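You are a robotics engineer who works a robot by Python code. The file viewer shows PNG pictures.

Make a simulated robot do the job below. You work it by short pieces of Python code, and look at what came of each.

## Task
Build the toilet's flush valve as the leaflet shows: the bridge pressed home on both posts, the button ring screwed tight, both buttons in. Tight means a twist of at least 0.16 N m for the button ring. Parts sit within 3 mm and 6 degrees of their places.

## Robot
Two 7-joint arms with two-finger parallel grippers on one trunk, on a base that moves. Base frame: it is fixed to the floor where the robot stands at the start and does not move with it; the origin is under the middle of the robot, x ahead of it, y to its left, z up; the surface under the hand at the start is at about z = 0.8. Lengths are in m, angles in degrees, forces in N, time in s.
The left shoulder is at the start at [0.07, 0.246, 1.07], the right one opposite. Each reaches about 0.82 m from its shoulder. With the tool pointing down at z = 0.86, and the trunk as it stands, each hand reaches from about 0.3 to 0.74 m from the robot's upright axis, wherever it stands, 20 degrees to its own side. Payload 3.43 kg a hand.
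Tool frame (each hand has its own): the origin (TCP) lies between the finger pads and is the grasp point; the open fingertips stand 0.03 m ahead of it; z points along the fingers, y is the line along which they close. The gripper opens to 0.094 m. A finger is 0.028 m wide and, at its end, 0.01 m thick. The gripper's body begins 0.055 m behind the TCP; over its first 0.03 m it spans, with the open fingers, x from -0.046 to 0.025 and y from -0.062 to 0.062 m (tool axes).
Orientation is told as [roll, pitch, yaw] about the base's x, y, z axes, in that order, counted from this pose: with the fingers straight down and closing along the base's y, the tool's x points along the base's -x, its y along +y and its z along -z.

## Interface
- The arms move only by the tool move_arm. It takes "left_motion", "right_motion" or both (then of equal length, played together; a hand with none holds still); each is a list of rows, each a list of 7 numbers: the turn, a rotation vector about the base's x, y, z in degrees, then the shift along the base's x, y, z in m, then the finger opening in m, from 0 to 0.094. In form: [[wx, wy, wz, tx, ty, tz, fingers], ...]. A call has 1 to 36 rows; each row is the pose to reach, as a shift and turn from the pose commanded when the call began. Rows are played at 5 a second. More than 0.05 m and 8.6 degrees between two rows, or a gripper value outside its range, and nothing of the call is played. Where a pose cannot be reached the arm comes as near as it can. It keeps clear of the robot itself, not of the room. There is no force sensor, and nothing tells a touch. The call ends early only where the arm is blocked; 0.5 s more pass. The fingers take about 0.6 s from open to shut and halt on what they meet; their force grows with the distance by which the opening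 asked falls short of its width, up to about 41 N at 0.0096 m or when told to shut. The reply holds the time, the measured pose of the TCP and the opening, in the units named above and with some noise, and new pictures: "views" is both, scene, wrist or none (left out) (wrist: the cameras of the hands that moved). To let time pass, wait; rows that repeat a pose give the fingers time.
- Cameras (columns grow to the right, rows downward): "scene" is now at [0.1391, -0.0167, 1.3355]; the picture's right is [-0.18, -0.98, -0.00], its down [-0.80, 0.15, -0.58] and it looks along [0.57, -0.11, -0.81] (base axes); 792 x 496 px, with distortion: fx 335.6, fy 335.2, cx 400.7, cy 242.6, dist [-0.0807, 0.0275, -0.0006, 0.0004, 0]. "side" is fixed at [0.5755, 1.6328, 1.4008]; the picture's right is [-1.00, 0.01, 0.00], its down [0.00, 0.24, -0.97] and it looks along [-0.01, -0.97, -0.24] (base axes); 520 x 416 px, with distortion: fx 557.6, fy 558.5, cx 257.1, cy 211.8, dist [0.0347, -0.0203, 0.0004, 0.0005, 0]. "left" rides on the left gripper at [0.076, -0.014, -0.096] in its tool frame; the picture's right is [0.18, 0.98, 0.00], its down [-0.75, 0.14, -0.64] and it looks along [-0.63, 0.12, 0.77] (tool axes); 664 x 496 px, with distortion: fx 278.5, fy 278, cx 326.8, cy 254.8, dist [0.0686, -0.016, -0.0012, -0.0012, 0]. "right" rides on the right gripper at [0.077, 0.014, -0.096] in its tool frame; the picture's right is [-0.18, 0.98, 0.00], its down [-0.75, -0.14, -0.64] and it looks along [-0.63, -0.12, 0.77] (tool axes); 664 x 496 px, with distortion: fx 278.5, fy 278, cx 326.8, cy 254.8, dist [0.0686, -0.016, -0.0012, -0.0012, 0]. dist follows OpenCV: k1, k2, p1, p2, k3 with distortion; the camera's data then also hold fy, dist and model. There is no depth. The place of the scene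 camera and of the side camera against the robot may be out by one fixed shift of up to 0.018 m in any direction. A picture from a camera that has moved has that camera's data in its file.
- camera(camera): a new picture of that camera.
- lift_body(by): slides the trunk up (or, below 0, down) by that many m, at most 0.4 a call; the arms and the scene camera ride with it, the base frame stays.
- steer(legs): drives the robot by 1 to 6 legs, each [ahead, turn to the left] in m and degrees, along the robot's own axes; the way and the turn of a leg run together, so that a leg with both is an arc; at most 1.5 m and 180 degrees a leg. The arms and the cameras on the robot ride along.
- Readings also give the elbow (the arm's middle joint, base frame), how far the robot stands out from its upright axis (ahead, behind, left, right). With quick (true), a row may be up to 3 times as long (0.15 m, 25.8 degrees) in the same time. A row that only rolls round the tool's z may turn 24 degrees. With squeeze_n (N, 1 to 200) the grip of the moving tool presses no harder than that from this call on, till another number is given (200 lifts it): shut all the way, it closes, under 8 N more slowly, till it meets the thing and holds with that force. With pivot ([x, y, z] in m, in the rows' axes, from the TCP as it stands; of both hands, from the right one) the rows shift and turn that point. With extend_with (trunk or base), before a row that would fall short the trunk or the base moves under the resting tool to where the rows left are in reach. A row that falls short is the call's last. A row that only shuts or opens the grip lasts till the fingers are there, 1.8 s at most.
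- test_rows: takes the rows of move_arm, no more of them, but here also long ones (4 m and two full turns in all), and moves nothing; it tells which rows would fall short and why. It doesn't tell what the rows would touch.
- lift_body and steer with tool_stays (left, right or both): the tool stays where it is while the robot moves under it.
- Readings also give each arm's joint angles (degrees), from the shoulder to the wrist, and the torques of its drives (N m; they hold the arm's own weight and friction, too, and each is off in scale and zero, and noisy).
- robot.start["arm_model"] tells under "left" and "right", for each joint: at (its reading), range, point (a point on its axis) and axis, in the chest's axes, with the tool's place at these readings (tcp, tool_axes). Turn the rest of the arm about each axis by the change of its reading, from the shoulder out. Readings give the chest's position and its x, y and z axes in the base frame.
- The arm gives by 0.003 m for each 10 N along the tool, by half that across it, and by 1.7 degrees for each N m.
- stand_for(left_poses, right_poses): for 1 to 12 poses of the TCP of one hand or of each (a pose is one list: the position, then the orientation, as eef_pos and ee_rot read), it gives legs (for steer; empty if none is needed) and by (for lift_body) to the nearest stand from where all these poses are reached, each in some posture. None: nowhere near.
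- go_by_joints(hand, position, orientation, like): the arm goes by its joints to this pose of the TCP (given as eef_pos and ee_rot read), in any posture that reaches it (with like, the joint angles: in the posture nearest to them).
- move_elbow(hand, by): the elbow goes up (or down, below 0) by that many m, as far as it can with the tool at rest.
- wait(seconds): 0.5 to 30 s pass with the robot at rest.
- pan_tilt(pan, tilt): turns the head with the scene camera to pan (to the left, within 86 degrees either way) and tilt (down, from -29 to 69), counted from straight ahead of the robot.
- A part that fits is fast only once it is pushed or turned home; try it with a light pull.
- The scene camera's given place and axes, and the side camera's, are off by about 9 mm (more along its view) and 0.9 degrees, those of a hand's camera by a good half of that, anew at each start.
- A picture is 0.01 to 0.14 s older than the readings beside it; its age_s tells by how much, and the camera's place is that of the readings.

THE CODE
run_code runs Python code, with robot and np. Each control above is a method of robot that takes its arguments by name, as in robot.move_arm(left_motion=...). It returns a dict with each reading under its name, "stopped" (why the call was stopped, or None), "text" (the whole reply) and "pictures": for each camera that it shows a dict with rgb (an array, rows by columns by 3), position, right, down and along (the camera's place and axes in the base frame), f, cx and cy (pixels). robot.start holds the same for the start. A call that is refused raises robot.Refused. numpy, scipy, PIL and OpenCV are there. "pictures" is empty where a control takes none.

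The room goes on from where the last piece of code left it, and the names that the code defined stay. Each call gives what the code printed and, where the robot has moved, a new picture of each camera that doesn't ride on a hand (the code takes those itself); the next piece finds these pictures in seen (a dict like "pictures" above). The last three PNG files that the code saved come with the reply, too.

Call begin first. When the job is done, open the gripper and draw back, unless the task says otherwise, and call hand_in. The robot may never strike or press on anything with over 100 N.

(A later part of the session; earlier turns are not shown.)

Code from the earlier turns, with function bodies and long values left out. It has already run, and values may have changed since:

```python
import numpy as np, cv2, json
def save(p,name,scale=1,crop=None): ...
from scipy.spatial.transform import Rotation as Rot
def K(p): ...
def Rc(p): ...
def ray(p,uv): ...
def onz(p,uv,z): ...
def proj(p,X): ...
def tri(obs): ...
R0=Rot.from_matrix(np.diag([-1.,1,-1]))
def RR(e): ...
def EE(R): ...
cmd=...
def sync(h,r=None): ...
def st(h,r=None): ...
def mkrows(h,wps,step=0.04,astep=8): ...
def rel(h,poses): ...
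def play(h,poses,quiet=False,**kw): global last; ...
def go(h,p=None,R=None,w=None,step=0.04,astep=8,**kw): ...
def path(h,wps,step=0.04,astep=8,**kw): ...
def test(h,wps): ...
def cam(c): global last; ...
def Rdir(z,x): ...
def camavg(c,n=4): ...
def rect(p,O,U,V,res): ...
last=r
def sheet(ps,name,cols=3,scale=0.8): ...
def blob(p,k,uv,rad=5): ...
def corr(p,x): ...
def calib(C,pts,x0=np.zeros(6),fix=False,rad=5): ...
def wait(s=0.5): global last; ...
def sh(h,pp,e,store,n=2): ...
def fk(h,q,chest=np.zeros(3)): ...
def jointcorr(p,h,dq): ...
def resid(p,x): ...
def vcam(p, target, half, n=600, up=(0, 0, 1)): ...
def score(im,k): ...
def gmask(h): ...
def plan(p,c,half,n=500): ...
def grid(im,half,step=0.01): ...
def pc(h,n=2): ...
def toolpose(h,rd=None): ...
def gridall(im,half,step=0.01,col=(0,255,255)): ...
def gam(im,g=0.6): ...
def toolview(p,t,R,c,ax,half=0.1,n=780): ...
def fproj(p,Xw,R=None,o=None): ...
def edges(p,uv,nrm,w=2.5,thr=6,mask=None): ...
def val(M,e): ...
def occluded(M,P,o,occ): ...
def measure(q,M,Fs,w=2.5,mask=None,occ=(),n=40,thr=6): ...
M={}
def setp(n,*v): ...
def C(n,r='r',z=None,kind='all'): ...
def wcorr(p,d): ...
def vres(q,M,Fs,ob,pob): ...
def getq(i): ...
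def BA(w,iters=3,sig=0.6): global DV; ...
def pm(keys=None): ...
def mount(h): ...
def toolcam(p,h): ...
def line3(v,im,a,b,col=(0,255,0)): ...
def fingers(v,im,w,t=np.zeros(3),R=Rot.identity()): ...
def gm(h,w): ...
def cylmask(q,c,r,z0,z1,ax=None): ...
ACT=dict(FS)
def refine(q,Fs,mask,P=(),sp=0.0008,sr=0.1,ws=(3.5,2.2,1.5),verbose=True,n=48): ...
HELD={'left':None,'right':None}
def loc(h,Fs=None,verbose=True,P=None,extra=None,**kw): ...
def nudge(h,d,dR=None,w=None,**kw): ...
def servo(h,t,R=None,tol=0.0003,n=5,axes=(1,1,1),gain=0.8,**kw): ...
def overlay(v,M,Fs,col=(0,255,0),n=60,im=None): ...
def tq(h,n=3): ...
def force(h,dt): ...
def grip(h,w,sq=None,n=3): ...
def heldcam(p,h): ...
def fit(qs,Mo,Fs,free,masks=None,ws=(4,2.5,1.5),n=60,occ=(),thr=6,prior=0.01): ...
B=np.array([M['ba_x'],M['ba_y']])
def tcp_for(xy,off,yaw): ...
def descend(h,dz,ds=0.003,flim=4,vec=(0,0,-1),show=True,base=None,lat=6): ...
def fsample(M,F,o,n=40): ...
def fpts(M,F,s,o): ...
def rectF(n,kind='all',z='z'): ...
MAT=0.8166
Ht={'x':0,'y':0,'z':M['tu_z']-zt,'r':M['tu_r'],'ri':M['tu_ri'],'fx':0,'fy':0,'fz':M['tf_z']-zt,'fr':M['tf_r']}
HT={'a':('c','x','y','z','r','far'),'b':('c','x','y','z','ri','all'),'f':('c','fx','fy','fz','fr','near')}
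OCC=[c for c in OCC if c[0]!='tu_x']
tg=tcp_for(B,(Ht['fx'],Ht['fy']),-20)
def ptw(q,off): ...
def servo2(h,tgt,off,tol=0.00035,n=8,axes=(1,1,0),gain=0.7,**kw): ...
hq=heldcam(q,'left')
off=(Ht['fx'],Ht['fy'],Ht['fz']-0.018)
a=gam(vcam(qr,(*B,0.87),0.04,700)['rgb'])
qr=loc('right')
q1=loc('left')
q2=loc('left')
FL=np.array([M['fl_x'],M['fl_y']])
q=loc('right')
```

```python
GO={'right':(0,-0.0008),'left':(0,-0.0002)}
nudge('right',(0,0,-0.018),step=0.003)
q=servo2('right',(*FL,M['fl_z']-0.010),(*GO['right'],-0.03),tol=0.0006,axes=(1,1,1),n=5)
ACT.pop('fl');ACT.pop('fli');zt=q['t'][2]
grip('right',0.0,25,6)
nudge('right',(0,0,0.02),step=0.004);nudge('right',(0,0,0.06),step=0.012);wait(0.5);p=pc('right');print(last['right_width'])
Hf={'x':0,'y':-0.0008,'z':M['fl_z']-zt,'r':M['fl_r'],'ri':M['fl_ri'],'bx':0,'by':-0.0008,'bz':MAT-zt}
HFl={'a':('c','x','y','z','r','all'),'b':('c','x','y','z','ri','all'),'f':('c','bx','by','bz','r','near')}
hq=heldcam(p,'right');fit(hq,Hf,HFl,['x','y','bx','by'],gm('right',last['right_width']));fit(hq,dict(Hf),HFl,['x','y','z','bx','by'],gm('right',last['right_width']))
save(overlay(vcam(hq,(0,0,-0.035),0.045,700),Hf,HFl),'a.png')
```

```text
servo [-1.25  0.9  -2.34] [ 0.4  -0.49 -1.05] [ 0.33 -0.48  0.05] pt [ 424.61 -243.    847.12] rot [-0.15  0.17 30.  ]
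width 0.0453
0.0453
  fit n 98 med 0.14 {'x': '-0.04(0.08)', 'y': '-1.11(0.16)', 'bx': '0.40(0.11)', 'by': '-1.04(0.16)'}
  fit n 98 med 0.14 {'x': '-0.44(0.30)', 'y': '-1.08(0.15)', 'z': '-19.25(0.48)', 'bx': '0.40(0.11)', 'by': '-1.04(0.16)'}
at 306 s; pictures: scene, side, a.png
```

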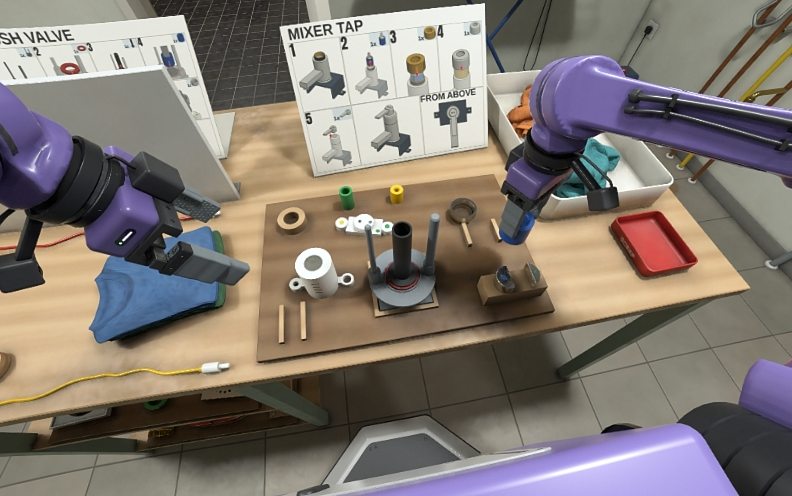

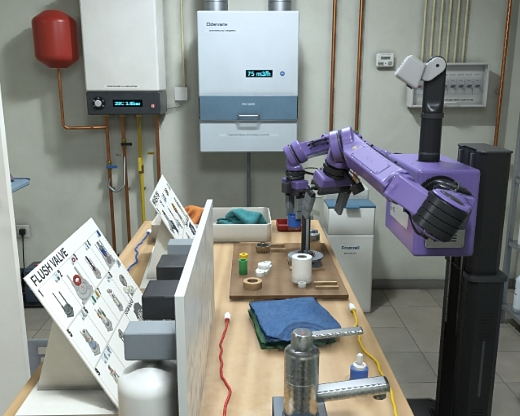

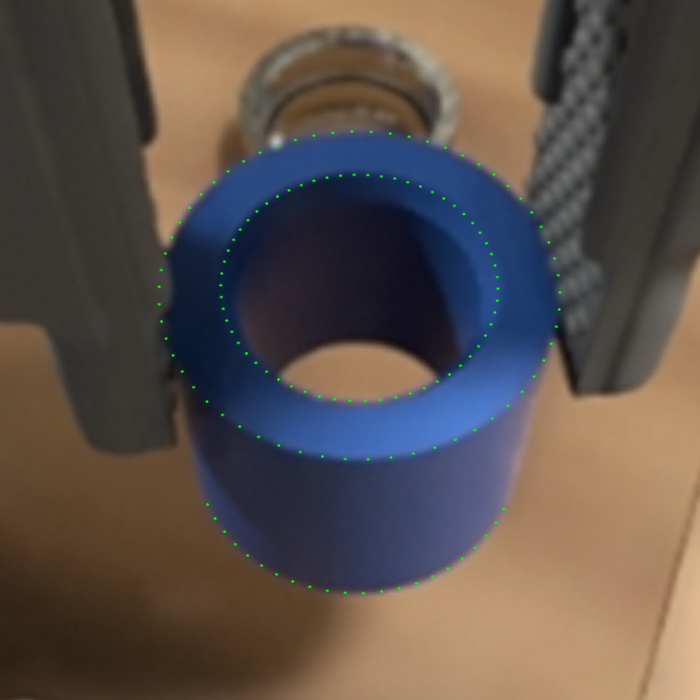

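```python
HELD['right']=cylmask(hq,(0,-0.001),0.0245,Hf['bz'],Hf['z']+0.001)
OCC=[c for c in OCC if c[0]!='fl_x']
TUt=np.array([M['tu_x'],M['tu_y']]);off=(0.0002,-0.00105,Hf['bz'])
tg=tcp_for(TUt,off,55)
go('right',(0.425,-0.23,1.095),(0,0,45),step=0.025);go('right',(*tg,1.095),(0,0,55),step=0.015)
go('left',(0.37,0.125,1.04),(0,-45,-65),step=0.015)
go('right',(*tg,1.055),step=0.005)
q=servo2('right',(*TUt,0.988),off,axes=(1,1,1),tol=0.0005);ql=loc('left')
def circ(c,r,z,kind='all'): return ('c',c[0],c[1],z,r,kind)
c=ptw(q,off);FF={'a':circ(c,Hf['r'],c[2],'near'),'b':circ(TUt,M['tu_r'],M['tu_z'])}
sheet([gam(overlay(vcam(ql,(*B,0.99),0.05,700),M,FF,n=30)),gam(overlay(vcam(q,(*B,0.99),0.05,700),M,FF,n=30))],'a.png',2,1)
```

```text
right t 307.6 pos [0.4254, -0.2306, 1.0928] rot [0.0, -0.1, 44.9] w 0.0454 err mm [ 0.4 -0.6 -2.2] stop None
right t 310.8 pos [0.4024, -0.0518, 1.0933] rot [-0.1, 0.0, 55.0] w 0.0454 err mm [ 0.4  1.8 -1.7] stop None
left t 312.2 pos [0.37, 0.1254, 1.0391] rot [0.0, -44.9, -64.9] w 0.0934 err mm [ 0.   0.4 -0.9] stop None
right t 314.3 pos [0.4022, -0.0535, 1.0531] rot [-0.1, 0.0, 55.1] w 0.0454 err mm [ 0.2  0.1 -1.9] stop None
  servo [ 1.26 -0.94 -5.63] [ 0.19 -0.87 -1.67] [ 1.15  0.14 -0.48] [ 0.02  0.03 -0.31] pt [402.96 -54.02 988.31] rot [-0.18  0.06 54.97]
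  loc n 317 med 0.23 d [ 0.11 -0.2   1.77] [-0.03 -0.16 -0.09] sd [0.24 0.22 0.28]
  tool [ 368.99  124.49 1041.73] [  0.11 -44.83 -65.13] read [0.37, 0.1255, 1.039] cmd [ 370.  125. 1040.]
at 318 s; pictures: scene, side, a.png
```

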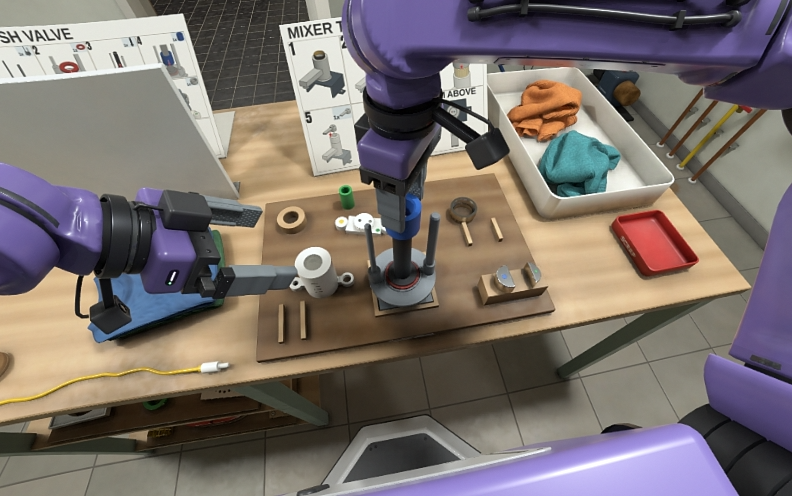

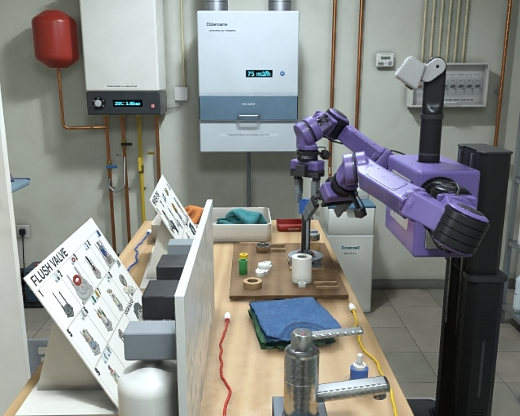

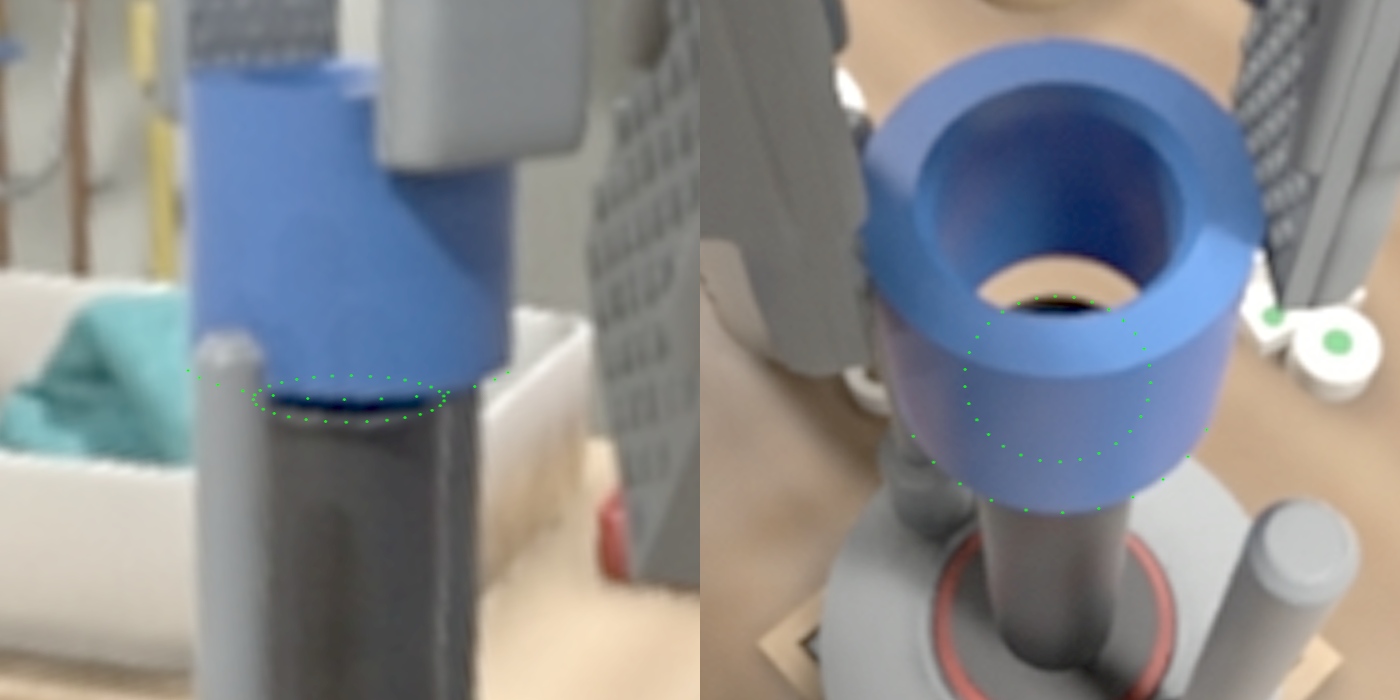

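```python
ok=descend('right',0.02,ds=0.002,flim=3)
if ok:
    q=servo2('right',(B[0]+0.0002,B[1]-0.0003,0),off,tol=0.0006,n=2)
    ok=descend('right',0.045,ds=0.005,flim=3)
if ok:
    q=servo2('right',(*B,0),off,tol=0.0006,n=2)
    ok=descend('right',q['t'][2]-0.945,ds=0.005,flim=3)
if ok:
    q=servo2('right',(*B,0),off,tol=0.0007,n=2)
    ok=descend('right',q['t'][2]-0.931,ds=0.002,flim=3)
q=loc('right');ql=loc('left');print(ptw(q,off))
sheet([gam(vcam(ql,(*B,0.93),0.09,700)['rgb']),gam(vcam(q,(*B,0.89),0.06,700)['rgb'])],'a.png',2,1)
```

```text
1046:0.5 1044:-0.2 1042:1.0 1040:-0.2 1038:-1.8 1036:-0.6 1034:0.4 1032:-0.2 1030:0.5
  servo [-1.09  0.34 -0.  ] [-1.09  0.38 -0.  ] [ 0.83  0.07 -0.  ] pt [401.81 -53.29 967.88] rot [-0.2   0.02 54.96]
1020:-0.4 1015:-0.2 1010:-0.3 1005:-0.2 1000:-0.1 995:-2.1 990:0.1 985:0.3
  servo [-0.17  1.29 -0.  ] [ 0.49 -0.07 -0.  ] pt [401.94 -52.85 923.39] rot [-0.23  0.06 54.95]
975:-0.1 970:1.0 965:1.1 960:0.0 955:-0.2 950:0.0 946:-0.4
  servo [ 0.7  -0.23 -0.  ] [ 0.67 -0.22 -0.  ] [-0.56 -0.11 -0.  ] pt [402.99 -52.81 883.33] rot [-0.15  0.17 54.96]
942:-0.0 940:-0.1 938:-0.6 936:0.0 934:0.1 933:-1.5
  loc n 249 med 0.16 d [-0.82  0.74  0.37] [-0.15 -0.03 -0.03] sd [0.23 0.09 0.13]
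  tool [402.18 -52.66 931.78] [-0.11  0.23 54.96] read [0.4042, -0.0534, 0.9308] cmd [403.1 -53.6 932.8]
  loc n 303 med 0.23 d [ 0.04 -0.27  1.76] [-0.03 -0.17 -0.08] sd [0.25 0.24 0.29]
  tool [ 368.95  124.44 1041.74] [  0.11 -44.84 -65.11] read [0.37, 0.1255, 1.039] cmd [ 370.  125. 1040.]
[ 0.4031 -0.0534  0.8713]
at 352 s; pictures: scene, side, a.png
```

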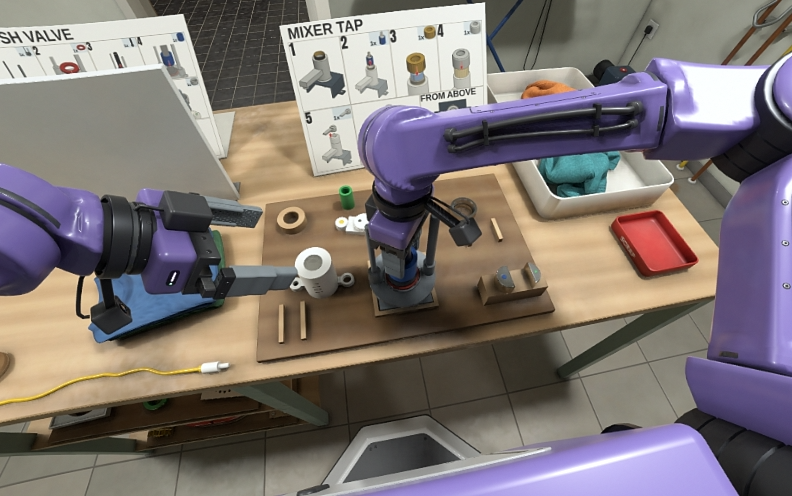

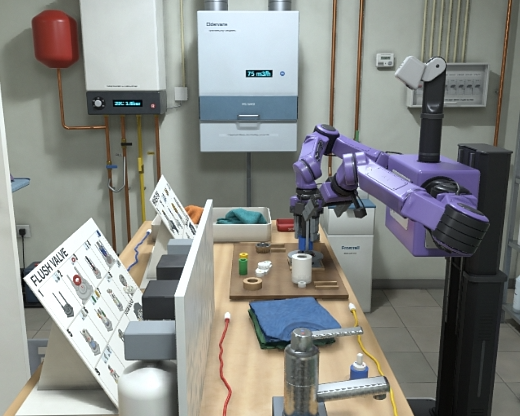

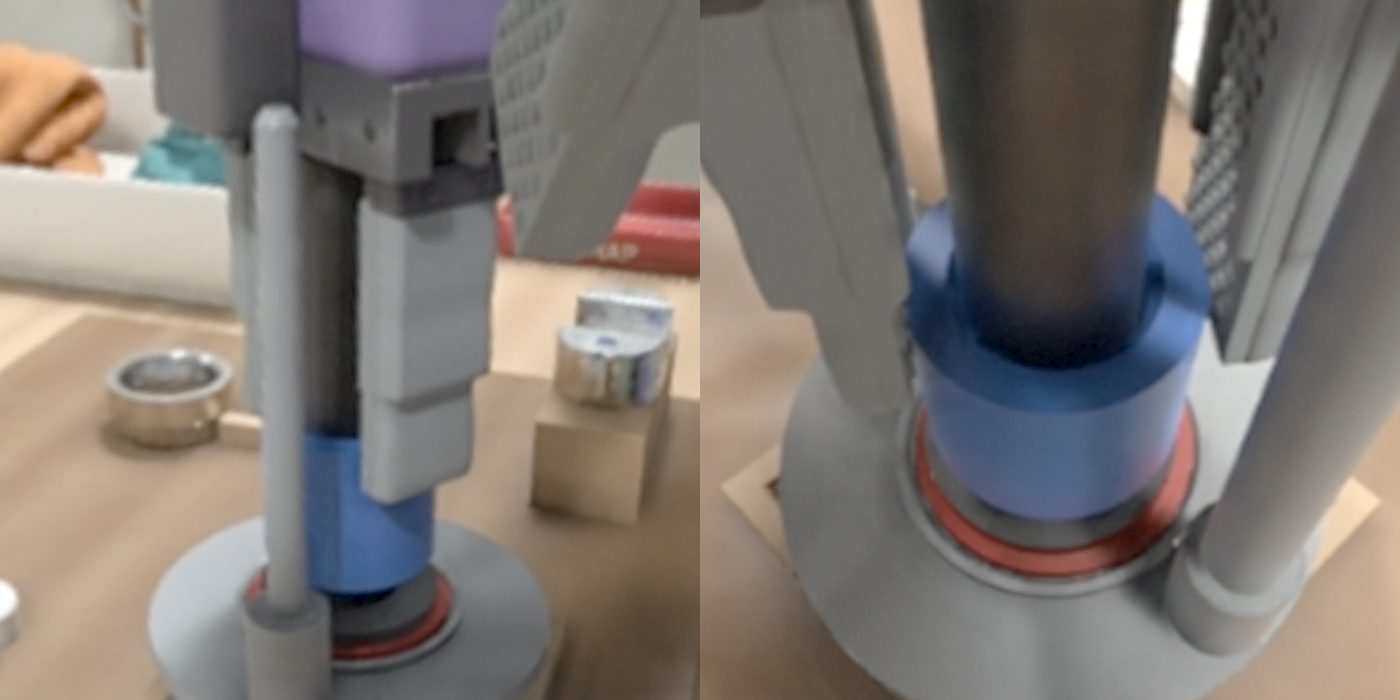

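```python
ok=descend('right',0.002,ds=0.001,flim=2.5,base=descend.ref)
if not ok: nudge('right',(0,0,0.001))
grip('right',0.055,None,4);HELD['right']=None;wait(0.5)
nudge('right',(0,0,0.04),step=0.004);nudge('right',(0,0,0.07),step=0.01);wait(0.5);q=loc('right');ql=loc('left')
M.update(fl_x=B[0],fl_y=B[1],fl_z=0.900)
fit([q,ql],M,{'a':C('fl',kind='near')},['fl_x','fl_y','fl_z'],occ=OCC)
fit([q,ql],M,{'a':C('tu',kind='far'),'b':C('tu','ri')},['tu_x','tu_y','tu_z'],occ=OCC)
sheet([gam(vcam(ql,(*B,0.92),0.09,700)['rgb']),gam(vcam(q,(*B,0.89),0.06,700)['rgb'])],'a.png',2,1)
```

```text
932:0.4 931:-0.1
width 0.0552
  loc n 355 med 0.13 d [-0.69  0.63  0.88] [-0.17 -0.09  0.02] sd [0.26 0.18 0.16]
  tool [ 400.05  -51.46 1041.29] [-0.2   0.1  54.96] read [0.4009, -0.0518, 1.0403] cmd [ 403.1  -53.6 1040.8]
  loc n 326 med 0.24 d [ 0.08 -0.2   1.7 ] [-0.03 -0.16 -0.08] sd [0.23 0.22 0.28]
  tool [ 368.98  124.5  1041.76] [  0.1  -44.83 -65.11] read [0.37, 0.1255, 1.039] cmd [ 370.  125. 1040.]
  fit n 35 med 0.10 {'fl_x': '402.92(0.22)', 'fl_y': '-53.28(0.20)', 'fl_z': '900.69(0.40)'}
  fit n 163 med 0.14 {'tu_x': '402.55(0.10)', 'tu_y': '-52.58(0.10)', 'tu_z': '982.52(0.17)'}
at 360 s; pictures: scene, side, a.png
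```

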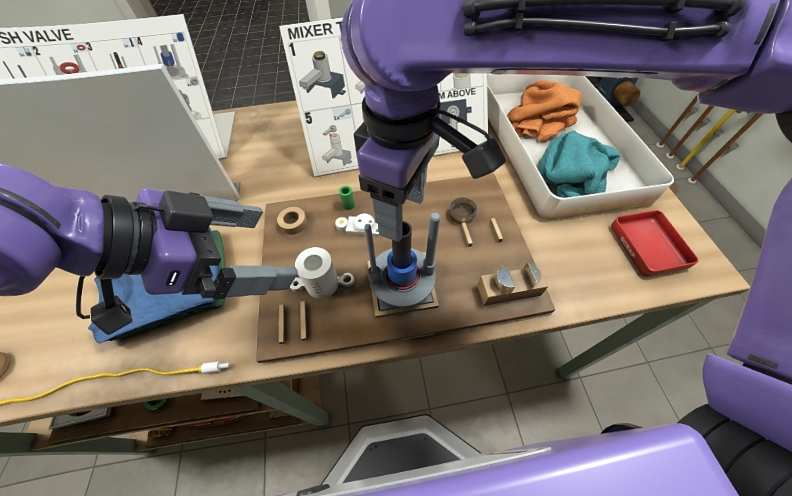

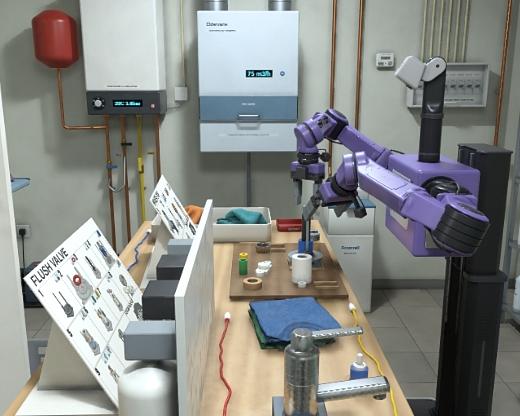

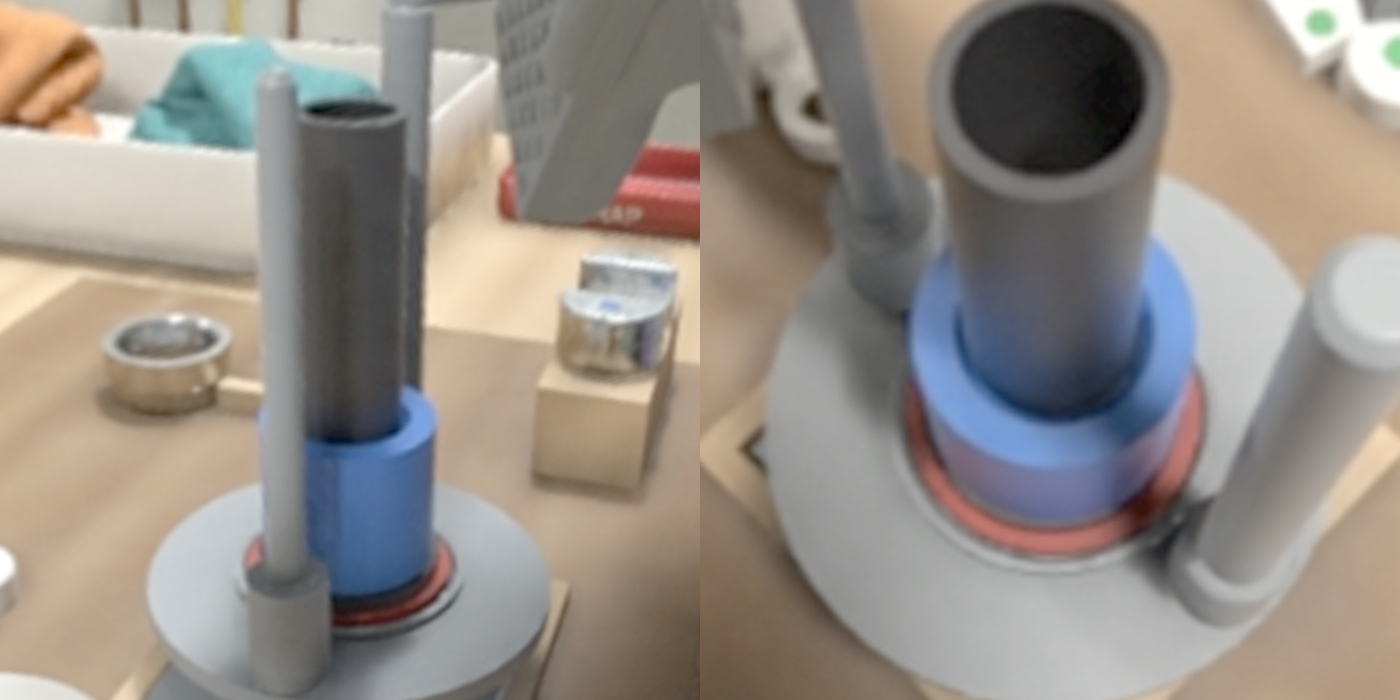

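```python
OCC.append(('fl_x','fl_y',0.86,0.901,0.025))
go('right',(0.39,-0.20,1.08),(0,-10,60),w=0.094,step=0.02);go('right',(0.36,-0.25,1.05),(0,-45,62),step=0.015)
HO=np.array([M['ho_x'],M['ho_y']])
go('left',(0.44,0.10,1.02),(0,0,-10),step=0.02);go('left',(0.44,0.09,0.97),(0,0,-5),step=0.008);wait(0.5);q1=loc('left')
go('left',(*HO,0.97),(0,0,-63.6),w=0.075,step=0.008);wait(0.5);q2=loc('left')
LF={'lb':C('lb','ri',kind='near'),'ls':C('ls','ri',z='lb_z',kind='near'),'lbo':C('lb',kind='far'),'lso':C('ls',z='lb_z',kind='far')}
sheet([overlay(vcam(v,(*HO,0.84),0.065,780),M,{**LF,'h':C('ho'),'hi':C('ho','ri')},n=30) for v in (q1,q2)],'a.png',2,1)
```

```text
right t 361.9 pos [0.3892, -0.2019, 1.0812] rot [0.1, -10.2, 60.0] w 0.0942 err mm [-0.8 -1.9  1.2] stop None
right t 363.5 pos [0.3603, -0.2486, 1.0473] rot [-0.2, -45.0, 62.1] w 0.0942 err mm [ 0.3  1.4 -2.7] stop None
left t 365.9 pos [0.4407, 0.0976, 1.0194] rot [0.2, 0.2, -9.9] w 0.0934 err mm [ 0.7 -2.4 -0.6] stop None
left t 367.7 pos [0.4405, 0.0892, 0.9687] rot [-0.1, 0.3, -5.3] w 0.0934 err mm [ 0.5 -0.8 -1.3] stop None
  loc n 292 med 0.17 d [-0.51  0.01  0.4 ] [ 0.02 -0.02  0.07] sd [0.13 0.22 0.18]
  tool [439.87  88.51 970.45] [-0.05  0.3  -5.25] read [0.4405, 0.0892, 0.9686] cmd [440.  90. 970.]
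left t 370.4 pos [0.4277, 0.0833, 0.9685] rot [-0.2, 0.2, -63.7] w 0.0752 err mm [-0.2 -2.3 -1.5] stop None
  loc n 224 med 0.14 d [-0.61 -0.47 -0.39] [0.   0.05 0.03] sd [0.22 0.22 0.18]
  tool [427.11  82.97 970.48] [ -0.19   0.26 -63.63] read [0.4277, 0.0832, 0.969] cmd [427.9  85.6 970. ]
at 371 s; pictures: scene, side, a.png
```

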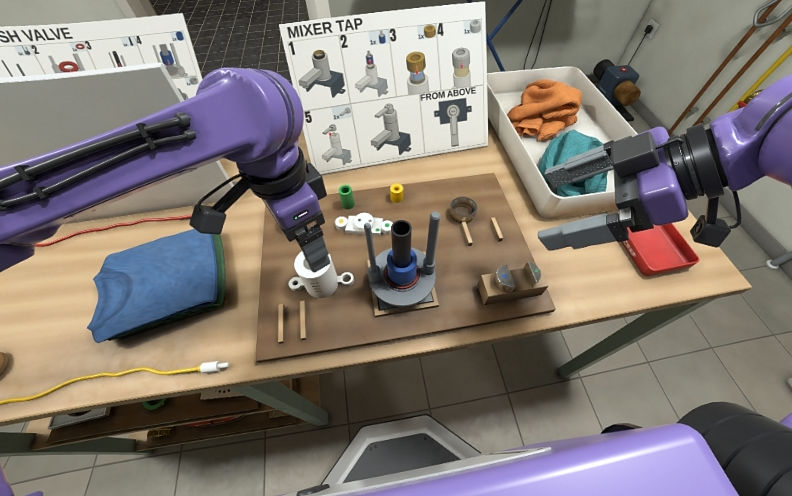

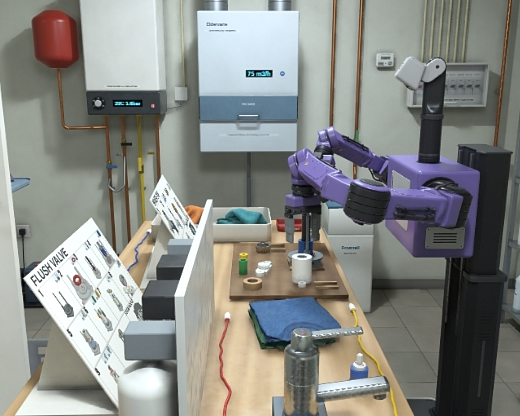

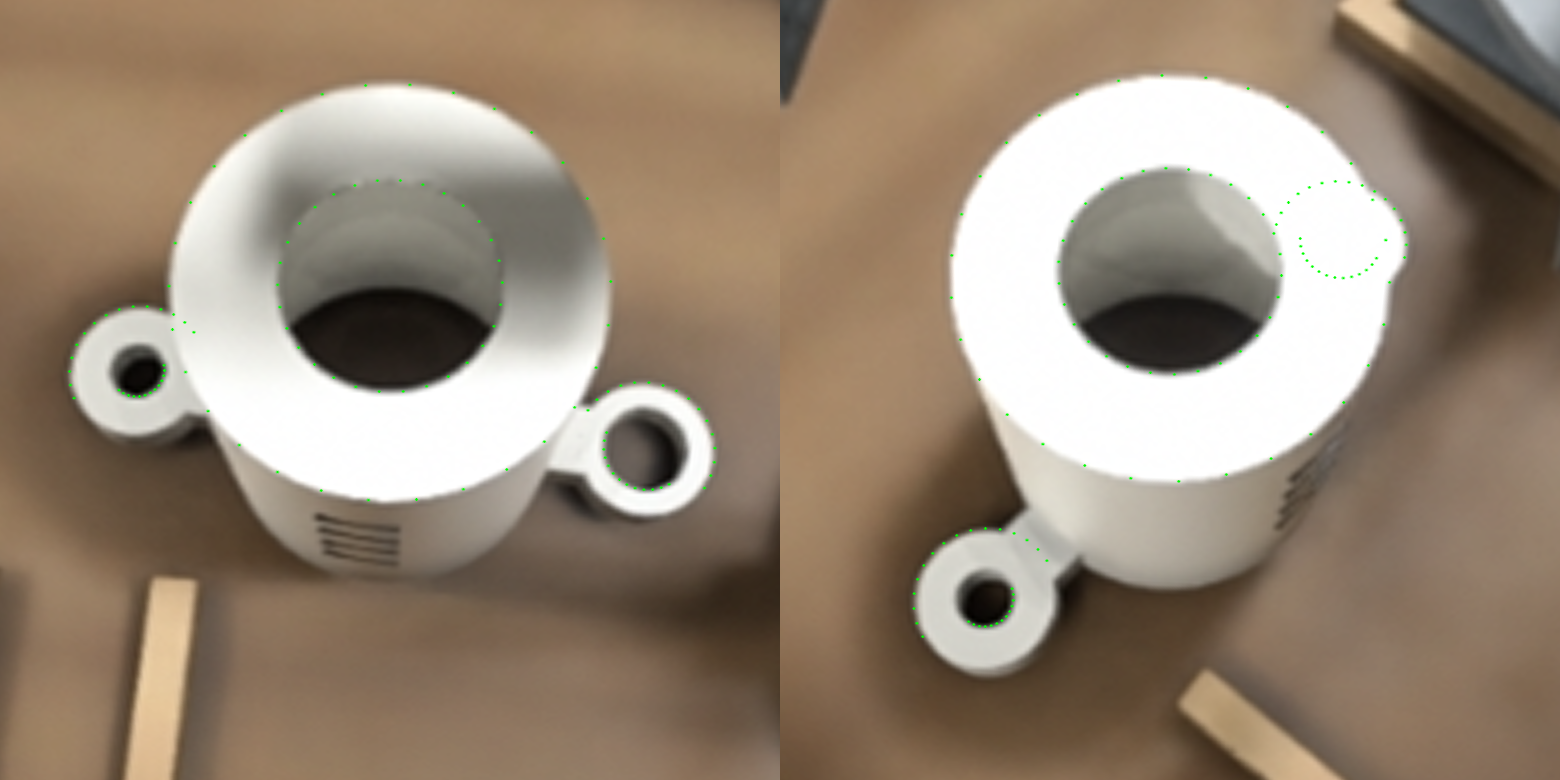

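```python
nudge('left',(0.0005,0.002,-0.065),step=0.005)
q=servo('left',(*HO,0.901),(0,0,-63.6),tol=0.0005,n=4);q=loc('left');zt=q['t'][2];qpre=q
for k in ('ho','hoi','lbi','lsi'): ACT.pop(k)
OCC=[c for c in OCC if c[0]!='ho_x']
grip('left',0.0,30,6)
nudge('left',(0,0,0.02),step=0.004);nudge('left',(0,0,0.05),step=0.012);wait(0.5);p=pc('left');print(last['left_width'])
def toheld(q,Pw): return (q['R']*R0.inv()).inv().apply(np.array(Pw)-q['t'])
c=toheld(qpre,(*HO,M['ho_z']));s=toheld(qpre,(M['ls_x'],M['ls_y'],M['lb_z']));b=toheld(qpre,(M['lb_x'],M['lb_y'],M['lb_z']));print(c*1e3,s*1e3,b*1e3)
Hh={'x':c[0],'y':c[1],'z':c[2],'r':M['ho_r'],'ri':M['ho_ri'],'sx':s[0],'sy':s[1],'sz':s[2],'sr':0.012,'sri':M['ls_ri'],'bx':c[0],'by':c[1],'bz':MAT-zt}
HH={'a':('c','x','y','z','r','far'),'b':('c','x','y','z','ri','all'),'f':('c','bx','by','bz','r','near'),'s':('c','sx','sy','sz','sri','near'),'so':('c','sx','sy','sz','sr','far')}
hq=heldcam(p,'left');fit(hq,Hh,HH,['x','y','bx','by','sx','sy'],gm('left',last['left_width']))
save(overlay(vcam(hq,(-0.01,0,-0.045),0.06,800),Hh,HH),'a.png')
```

```text
servo 0 [-0.31  0.26 -5.09] [-0.15 -0.31 -0.04]
  servo 1 [ 0.58  0.21 -0.94] [-0.15 -0.32 -0.05]
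  servo 2 [-0.08  0.35  0.06] [-0.05  0.25 -0.06]
  loc n 194 med 0.22 d [-0.04 -0.97 -0.55] [-0.04  0.13  0.02] sd [0.18 0.18 0.11]
  tool [427.96  85.29 900.95] [  0.25  -0.06 -63.54] read [0.428, 0.086, 0.8995] cmd [428.6  88.  900.2]
width 0.0568
0.0568
[-0.3565  0.0415 -9.4079] [-39.4069  22.351  -73.4418] [ 38.4927 -22.8243 -73.3302]
  fit n 141 med 0.17 {'x': '-0.37(0.09)', 'y': '-0.33(0.13)', 'bx': '-0.34(0.14)', 'by': '-0.39(0.22)', 'sx': '-39.85(0.13)', 'sy': '21.84(0.12)'}
at 382 s; pictures: scene, side, a.png
```

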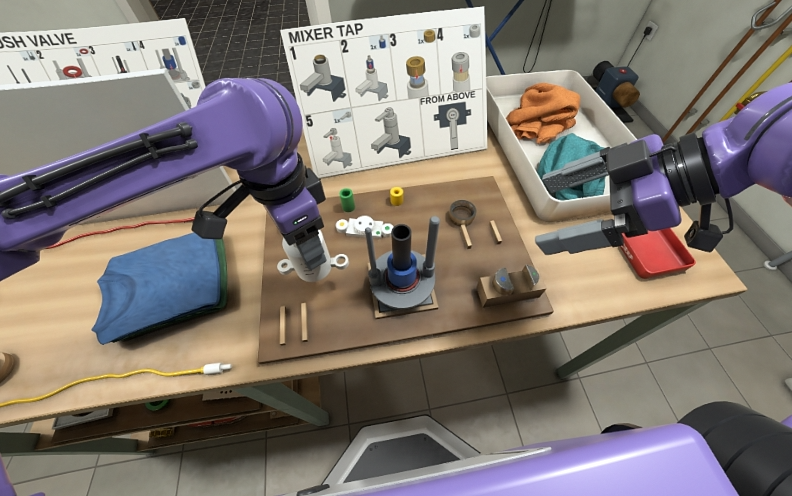

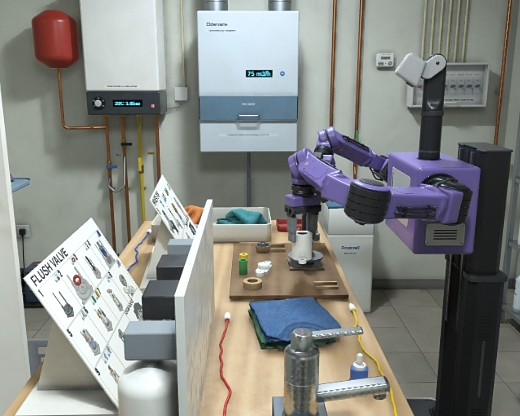

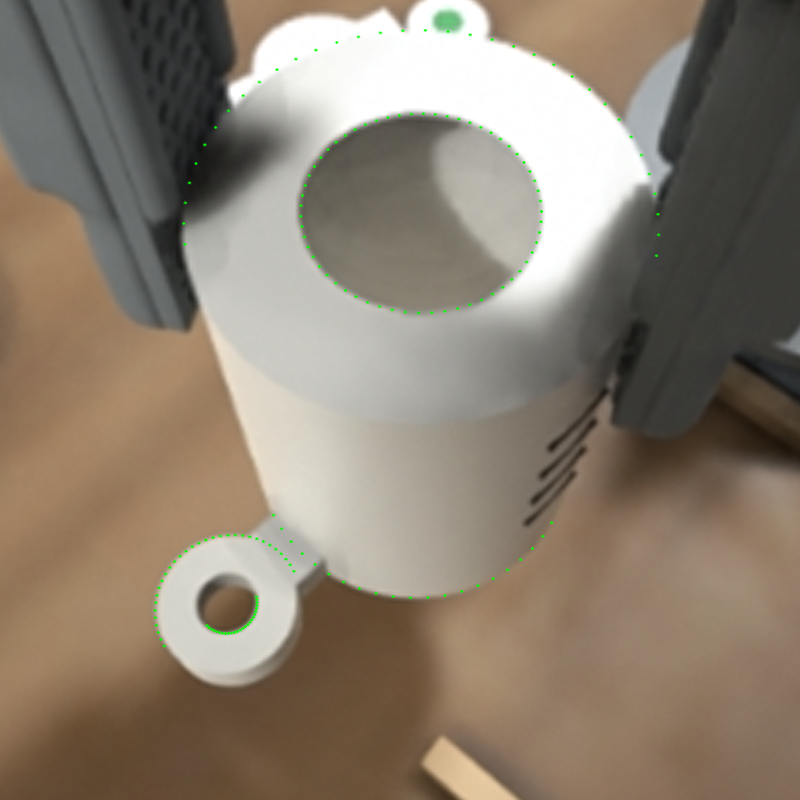

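```python
def servo3(h,tgt,off,yaw,tol=0.0004,ytol=0.3,n=8,axes=(1,1,0),gain=0.7,tilt=0.4,**kw):
    log=[]
    for i in range(n+1):
        wait(0.5);q=loc(h,verbose=False,**kw);e=(np.array(tgt)-ptw(q,off))*axes
        er=(RR((0,0,yaw))*q['R'].inv()).as_rotvec(degrees=True);log.append(str(np.round(e*1e3,2))+str(np.round(er,2)))
        er=er*(np.abs(er)>(tilt,tilt,ytol))
        if (np.linalg.norm(e)<tol and not er.any()) or i==n or np.abs(e).max()>0.012: break
        nudge(h,e*gain,Rot.from_rotvec(er*gain,degrees=True),step=0.003)
    print('  servo',*log,'pt',np.round(ptw(q,off)*1e3,2),'rot',np.round(EE(q['R']),2));return q
HELD['left']=cylmask(hq,(0,0),0.030,Hh['bz'],Hh['z']+0.001)|cylmask(hq,(Hh['sx'],Hh['sy']),0.0135,Hh['bz'],Hh['sz']+0.001)|cylmask(hq,(-Hh['sx'],-Hh['sy']),0.0135,Hh['bz'],Hh['sz']+0.001)
off=(-0.00035,-0.00035,Hh['bz']);YW=-60.35
tg=tcp_for(B,off,YW)
go('left',(*cmd['left']['p'][:2],1.125),(0,0,YW),step=0.025);go('left',(*tg,1.125),step=0.015);go('left',(*tg,1.097),step=0.004)
q=servo3('left',(*B,1.007),off,YW,axes=(1,1,1));qr=loc('right')
def lugs(q):
    a=np.radians(150.4);d=np.array([np.cos(a),np.sin(a),0])*0.045
    return ptw(q,np.array(off)+d),ptw(q,np.array(off)-d)
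s,b=lugs(q);print(s*1e3,b*1e3)
FF={'s':circ(s,0.012,s[2]+0.011),'si':circ(s,0.0047,s[2]+0.011),'b':circ(b,0.012,b[2]+0.011),'bb':circ(b,0.012,b[2],'near'),'pk':circ((M['pk_x'],M['pk_y']),0.0066,0.999,'near'),'pn':circ((M['pn_x'],M['pn_y']),0.004,0.999,'near')}
sheet([overlay(vcam(qr,(B[0],B[1]-0.045,1.005),0.03,700),M,FF,n=30),overlay(vcam(q,(B[0],B[1]+0.045,1.005),0.03,700),M,FF,n=30)],'a.png',2,1)
```

```text
left t 384.4 pos [0.4283, 0.089, 1.1228] rot [-0.1, 0.1, -60.6] w 0.0568 err mm [-0.3  1.  -2.2] stop None
left t 386.9 pos [0.4045, -0.0549, 1.1252] rot [-0.1, 0.3, -60.5] w 0.0568 err mm [ 1.6 -1.8  0.2] stop None
left t 388.8 pos [0.4042, -0.0547, 1.0954] rot [-0.1, 0.2, -60.5] w 0.0568 err mm [ 1.3 -1.6 -1.6] stop None
  servo [ 0.66  1.81 -6.09][-0.08 -0.21  0.25] [ 0.24  1.17 -2.89][-0.07 -0.23  0.22] [ 0.16 -0.49 -0.56][-0.1  -0.25  0.21] [-0.63 -0.32  0.15][-0.06 -0.18  0.23] [-0.61 -0.37  0.12][-0.06 -0.17  0.23] [-0.49  0.53 -0.04][-0.12 -0.28  0.28] [-0.5   0.54 -0.07][-0.12 -0.28  0.27] [0.84 0.41 0.36][-0.06 -0.14  0.24] [-0.09 -0.87 -0.1 ][-0.04 -0.22  0.24] pt [ 402.52  -52.05 1007.1 ] rot [ -0.17   0.15 -60.59]
  loc n 439 med 0.24 d [-1.48 -0.52  1.27] [ 0.02 -0.06  0.08] sd [0.26 0.2  0.36]
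  tool [ 358.46 -248.11 1048.89] [ -0.01 -44.88  61.91] read [0.3605, -0.2485, 1.0474] cmd [ 360. -250. 1050.]
[ 402.6675   -7.0479 1007.131 ] [ 402.372   -97.0474 1007.0639]
at 397 s; pictures: scene, side, a.png
```

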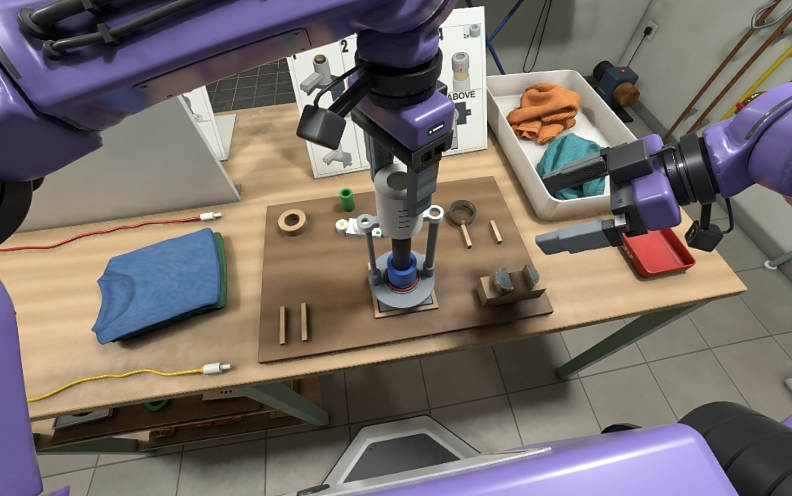

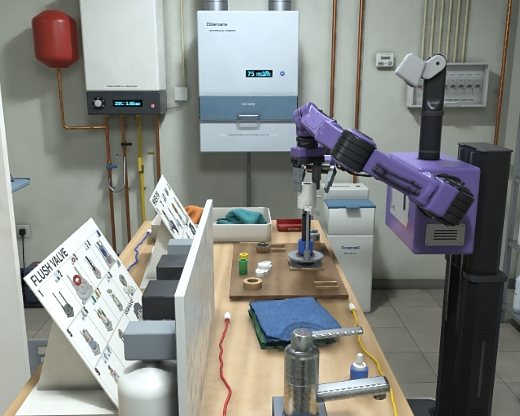

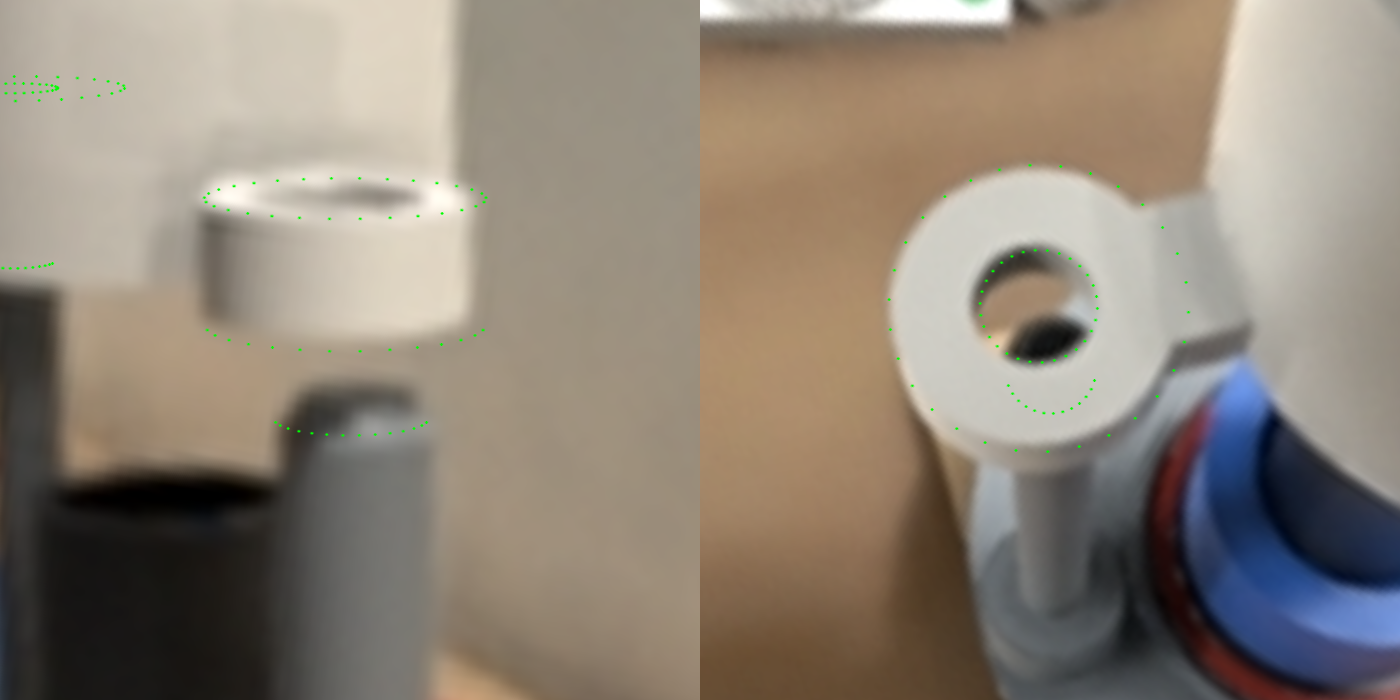

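```python
nudge('left',(0.0002,-0.0006,0),Rot.from_euler('z',0.7,degrees=True));wait(0.5);q=loc('left');qr=loc('right')
a=vcam(qr,(B[0],B[1]-0.045,1.005),0.03,500)['rgb']
ok=descend('left',0.022,ds=0.002,flim=4);wait(0.5);q=loc('left');qr=loc('right');print(ptw(q,off)*1e3)
sheet([a,vcam(qr,(B[0],B[1]-0.045,1.005),0.03,500)['rgb'],vcam(q,(B[0],B[1]+0.045,1.0),0.03,500)['rgb']],'a.png',3,1)
```

```text
loc n 125 med 0.13 d [ 0.41  0.61 -0.99] [ 0.04  0.   -0.07] sd [0.44 0.42 0.32]
  tool [ 403.49  -53.61 1091.2 ] [ -0.16   0.24 -59.7 ] read [0.4034, -0.0513, 1.0894] cmd [ 402.9  -51.3 1090.7]
  loc n 436 med 0.25 d [-1.48 -0.6   1.23] [ 0.02 -0.06  0.09] sd [0.27 0.2  0.36]
  tool [ 358.45 -248.17 1048.86] [ -0.01 -44.89  61.92] read [0.3605, -0.2485, 1.0474] cmd [ 360. -250. 1050.]
1087:1.3 1085:0.2 1083:-0.1 1081:0.8 1079:0.4 1077:-0.2 1075:-0.3 1073:-0.4 1071:-0.4 1069:-0.0
  loc n 125 med 0.13 d [0.52 0.28 0.  ] [ 0.01 -0.03 -0.06] sd [0.41 0.38 0.3 ]
  tool [ 403.31  -53.48 1068.58] [ -0.12   0.19 -59.71] read [0.4042, -0.0523, 1.0674] cmd [ 402.9  -51.3 1068.7]
  loc n 431 med 0.21 d [-1.03 -0.63  1.11] [ 0.05 -0.03  0.1 ] sd [0.26 0.2  0.35]
  tool [ 358.86 -248.19 1048.75] [  0.05 -44.89  61.89] read [0.3605, -0.2485, 1.0474] cmd [ 360. -250. 1050.]
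[402.5394 -53.2041 984.2335]
at 406 s; pictures: scene, side, a.png
```

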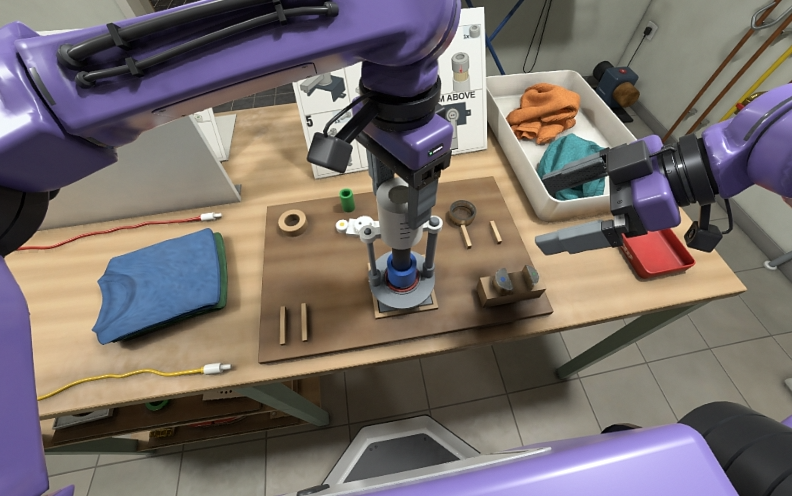

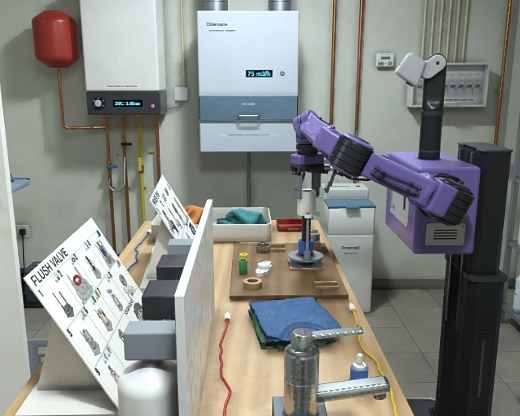

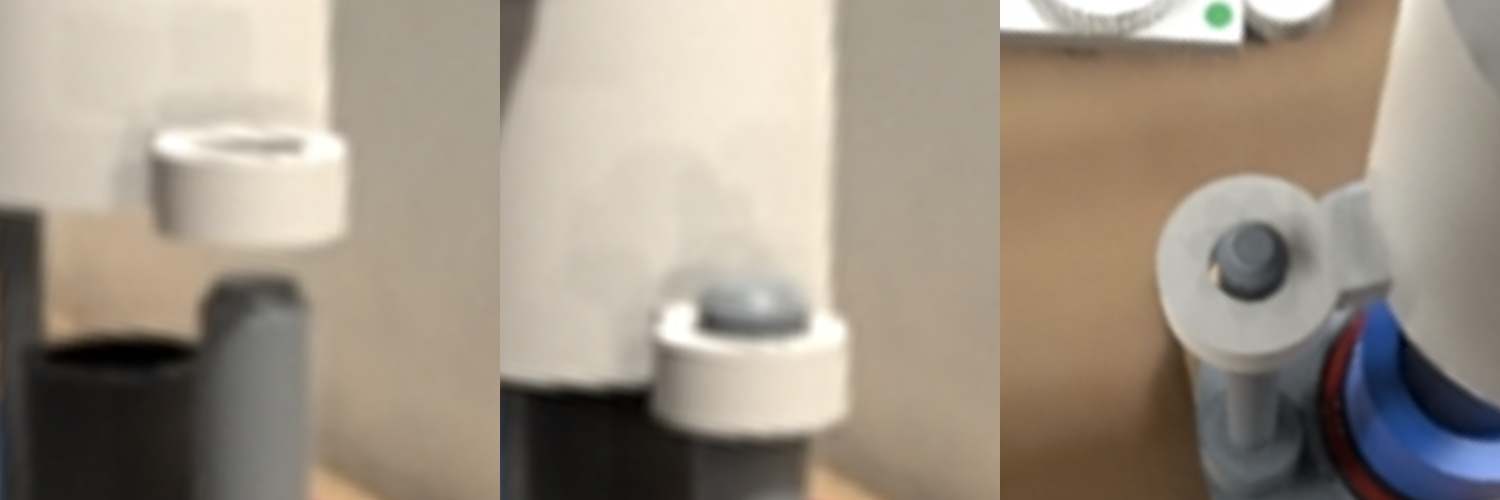

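```python
ok=descend('left',0.045,ds=0.005,flim=4)
if ok:
    q=servo2('left',(*B,0),off,tol=0.0006,n=2)
    ok=descend('left',0.045,ds=0.003,flim=4)
if ok:
    q=servo2('left',(*B,0),off,tol=0.0006,n=2)
    ok=descend('left',0.024,ds=0.002,flim=4)
wait(0.5);q=loc('left');qr=loc('right');print(ptw(q,off)*1e3)
sheet([vcam(qr,(*B,0.92),0.08,700)['rgb'],vcam(q,(*B,0.91),0.07,700)['rgb']],'a.png',2,1)
```

```text
1059:0.5 1054:0.6 1049:0.7 1044:1.3 1039:-0.3 1034:-0.3 1029:-0.3 1024:0.5
  servo [ 0.06 -0.14 -0.  ] pt [402.37 -52.78 940.2 ] rot [ -0.16   0.18 -59.74]
1018:-1.0 1015:0.8 1012:0.8 1009:-0.3 1006:0.5 1003:0.5 1000:-0.5 997:-0.3 994:-0.9 991:-0.1 988:0.3 985:0.4 982:-0.8 979:-1.1
  servo [ 0.93  0.42 -0.  ] [ 0.9   0.45 -0.  ] [-0.05 -0.17 -0.  ] pt [402.49 -52.75 894.29] rot [ -0.2    0.22 -59.7 ]
975:-0.1 973:1.2 971:0.1 969:-0.8 967:-2.7 965:-0.9 963:2.3 961:4.0
CONTACT [-0.1319  0.8572  4.0345] cmd [ 0.4042 -0.0507  0.9607] read [0.4054, -0.0519, 0.961]
  loc n 103 med 0.33 d [-0.12 -1.8   0.32] [ 0.08 -0.02 -0.04] sd [0.3  0.19 0.25]
  tool [403.83 -53.22 962.4 ] [ -0.04   0.2  -59.65] read [0.4054, -0.0519, 0.961] cmd [404.2 -50.7 960.7]
  loc n 426 med 0.20 d [-0.63 -0.67  0.81] [ 0.07 -0.03  0.14] sd [0.27 0.21 0.34]
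  tool [ 358.91 -248.08 1048.59] [  0.04 -44.91  61.94] read [0.3602, -0.2484, 1.0476] cmd [ 360. -250. 1050.]
[403.1508 -52.8637 878.0582]
at 438 s; pictures: scene, side, a.png
```

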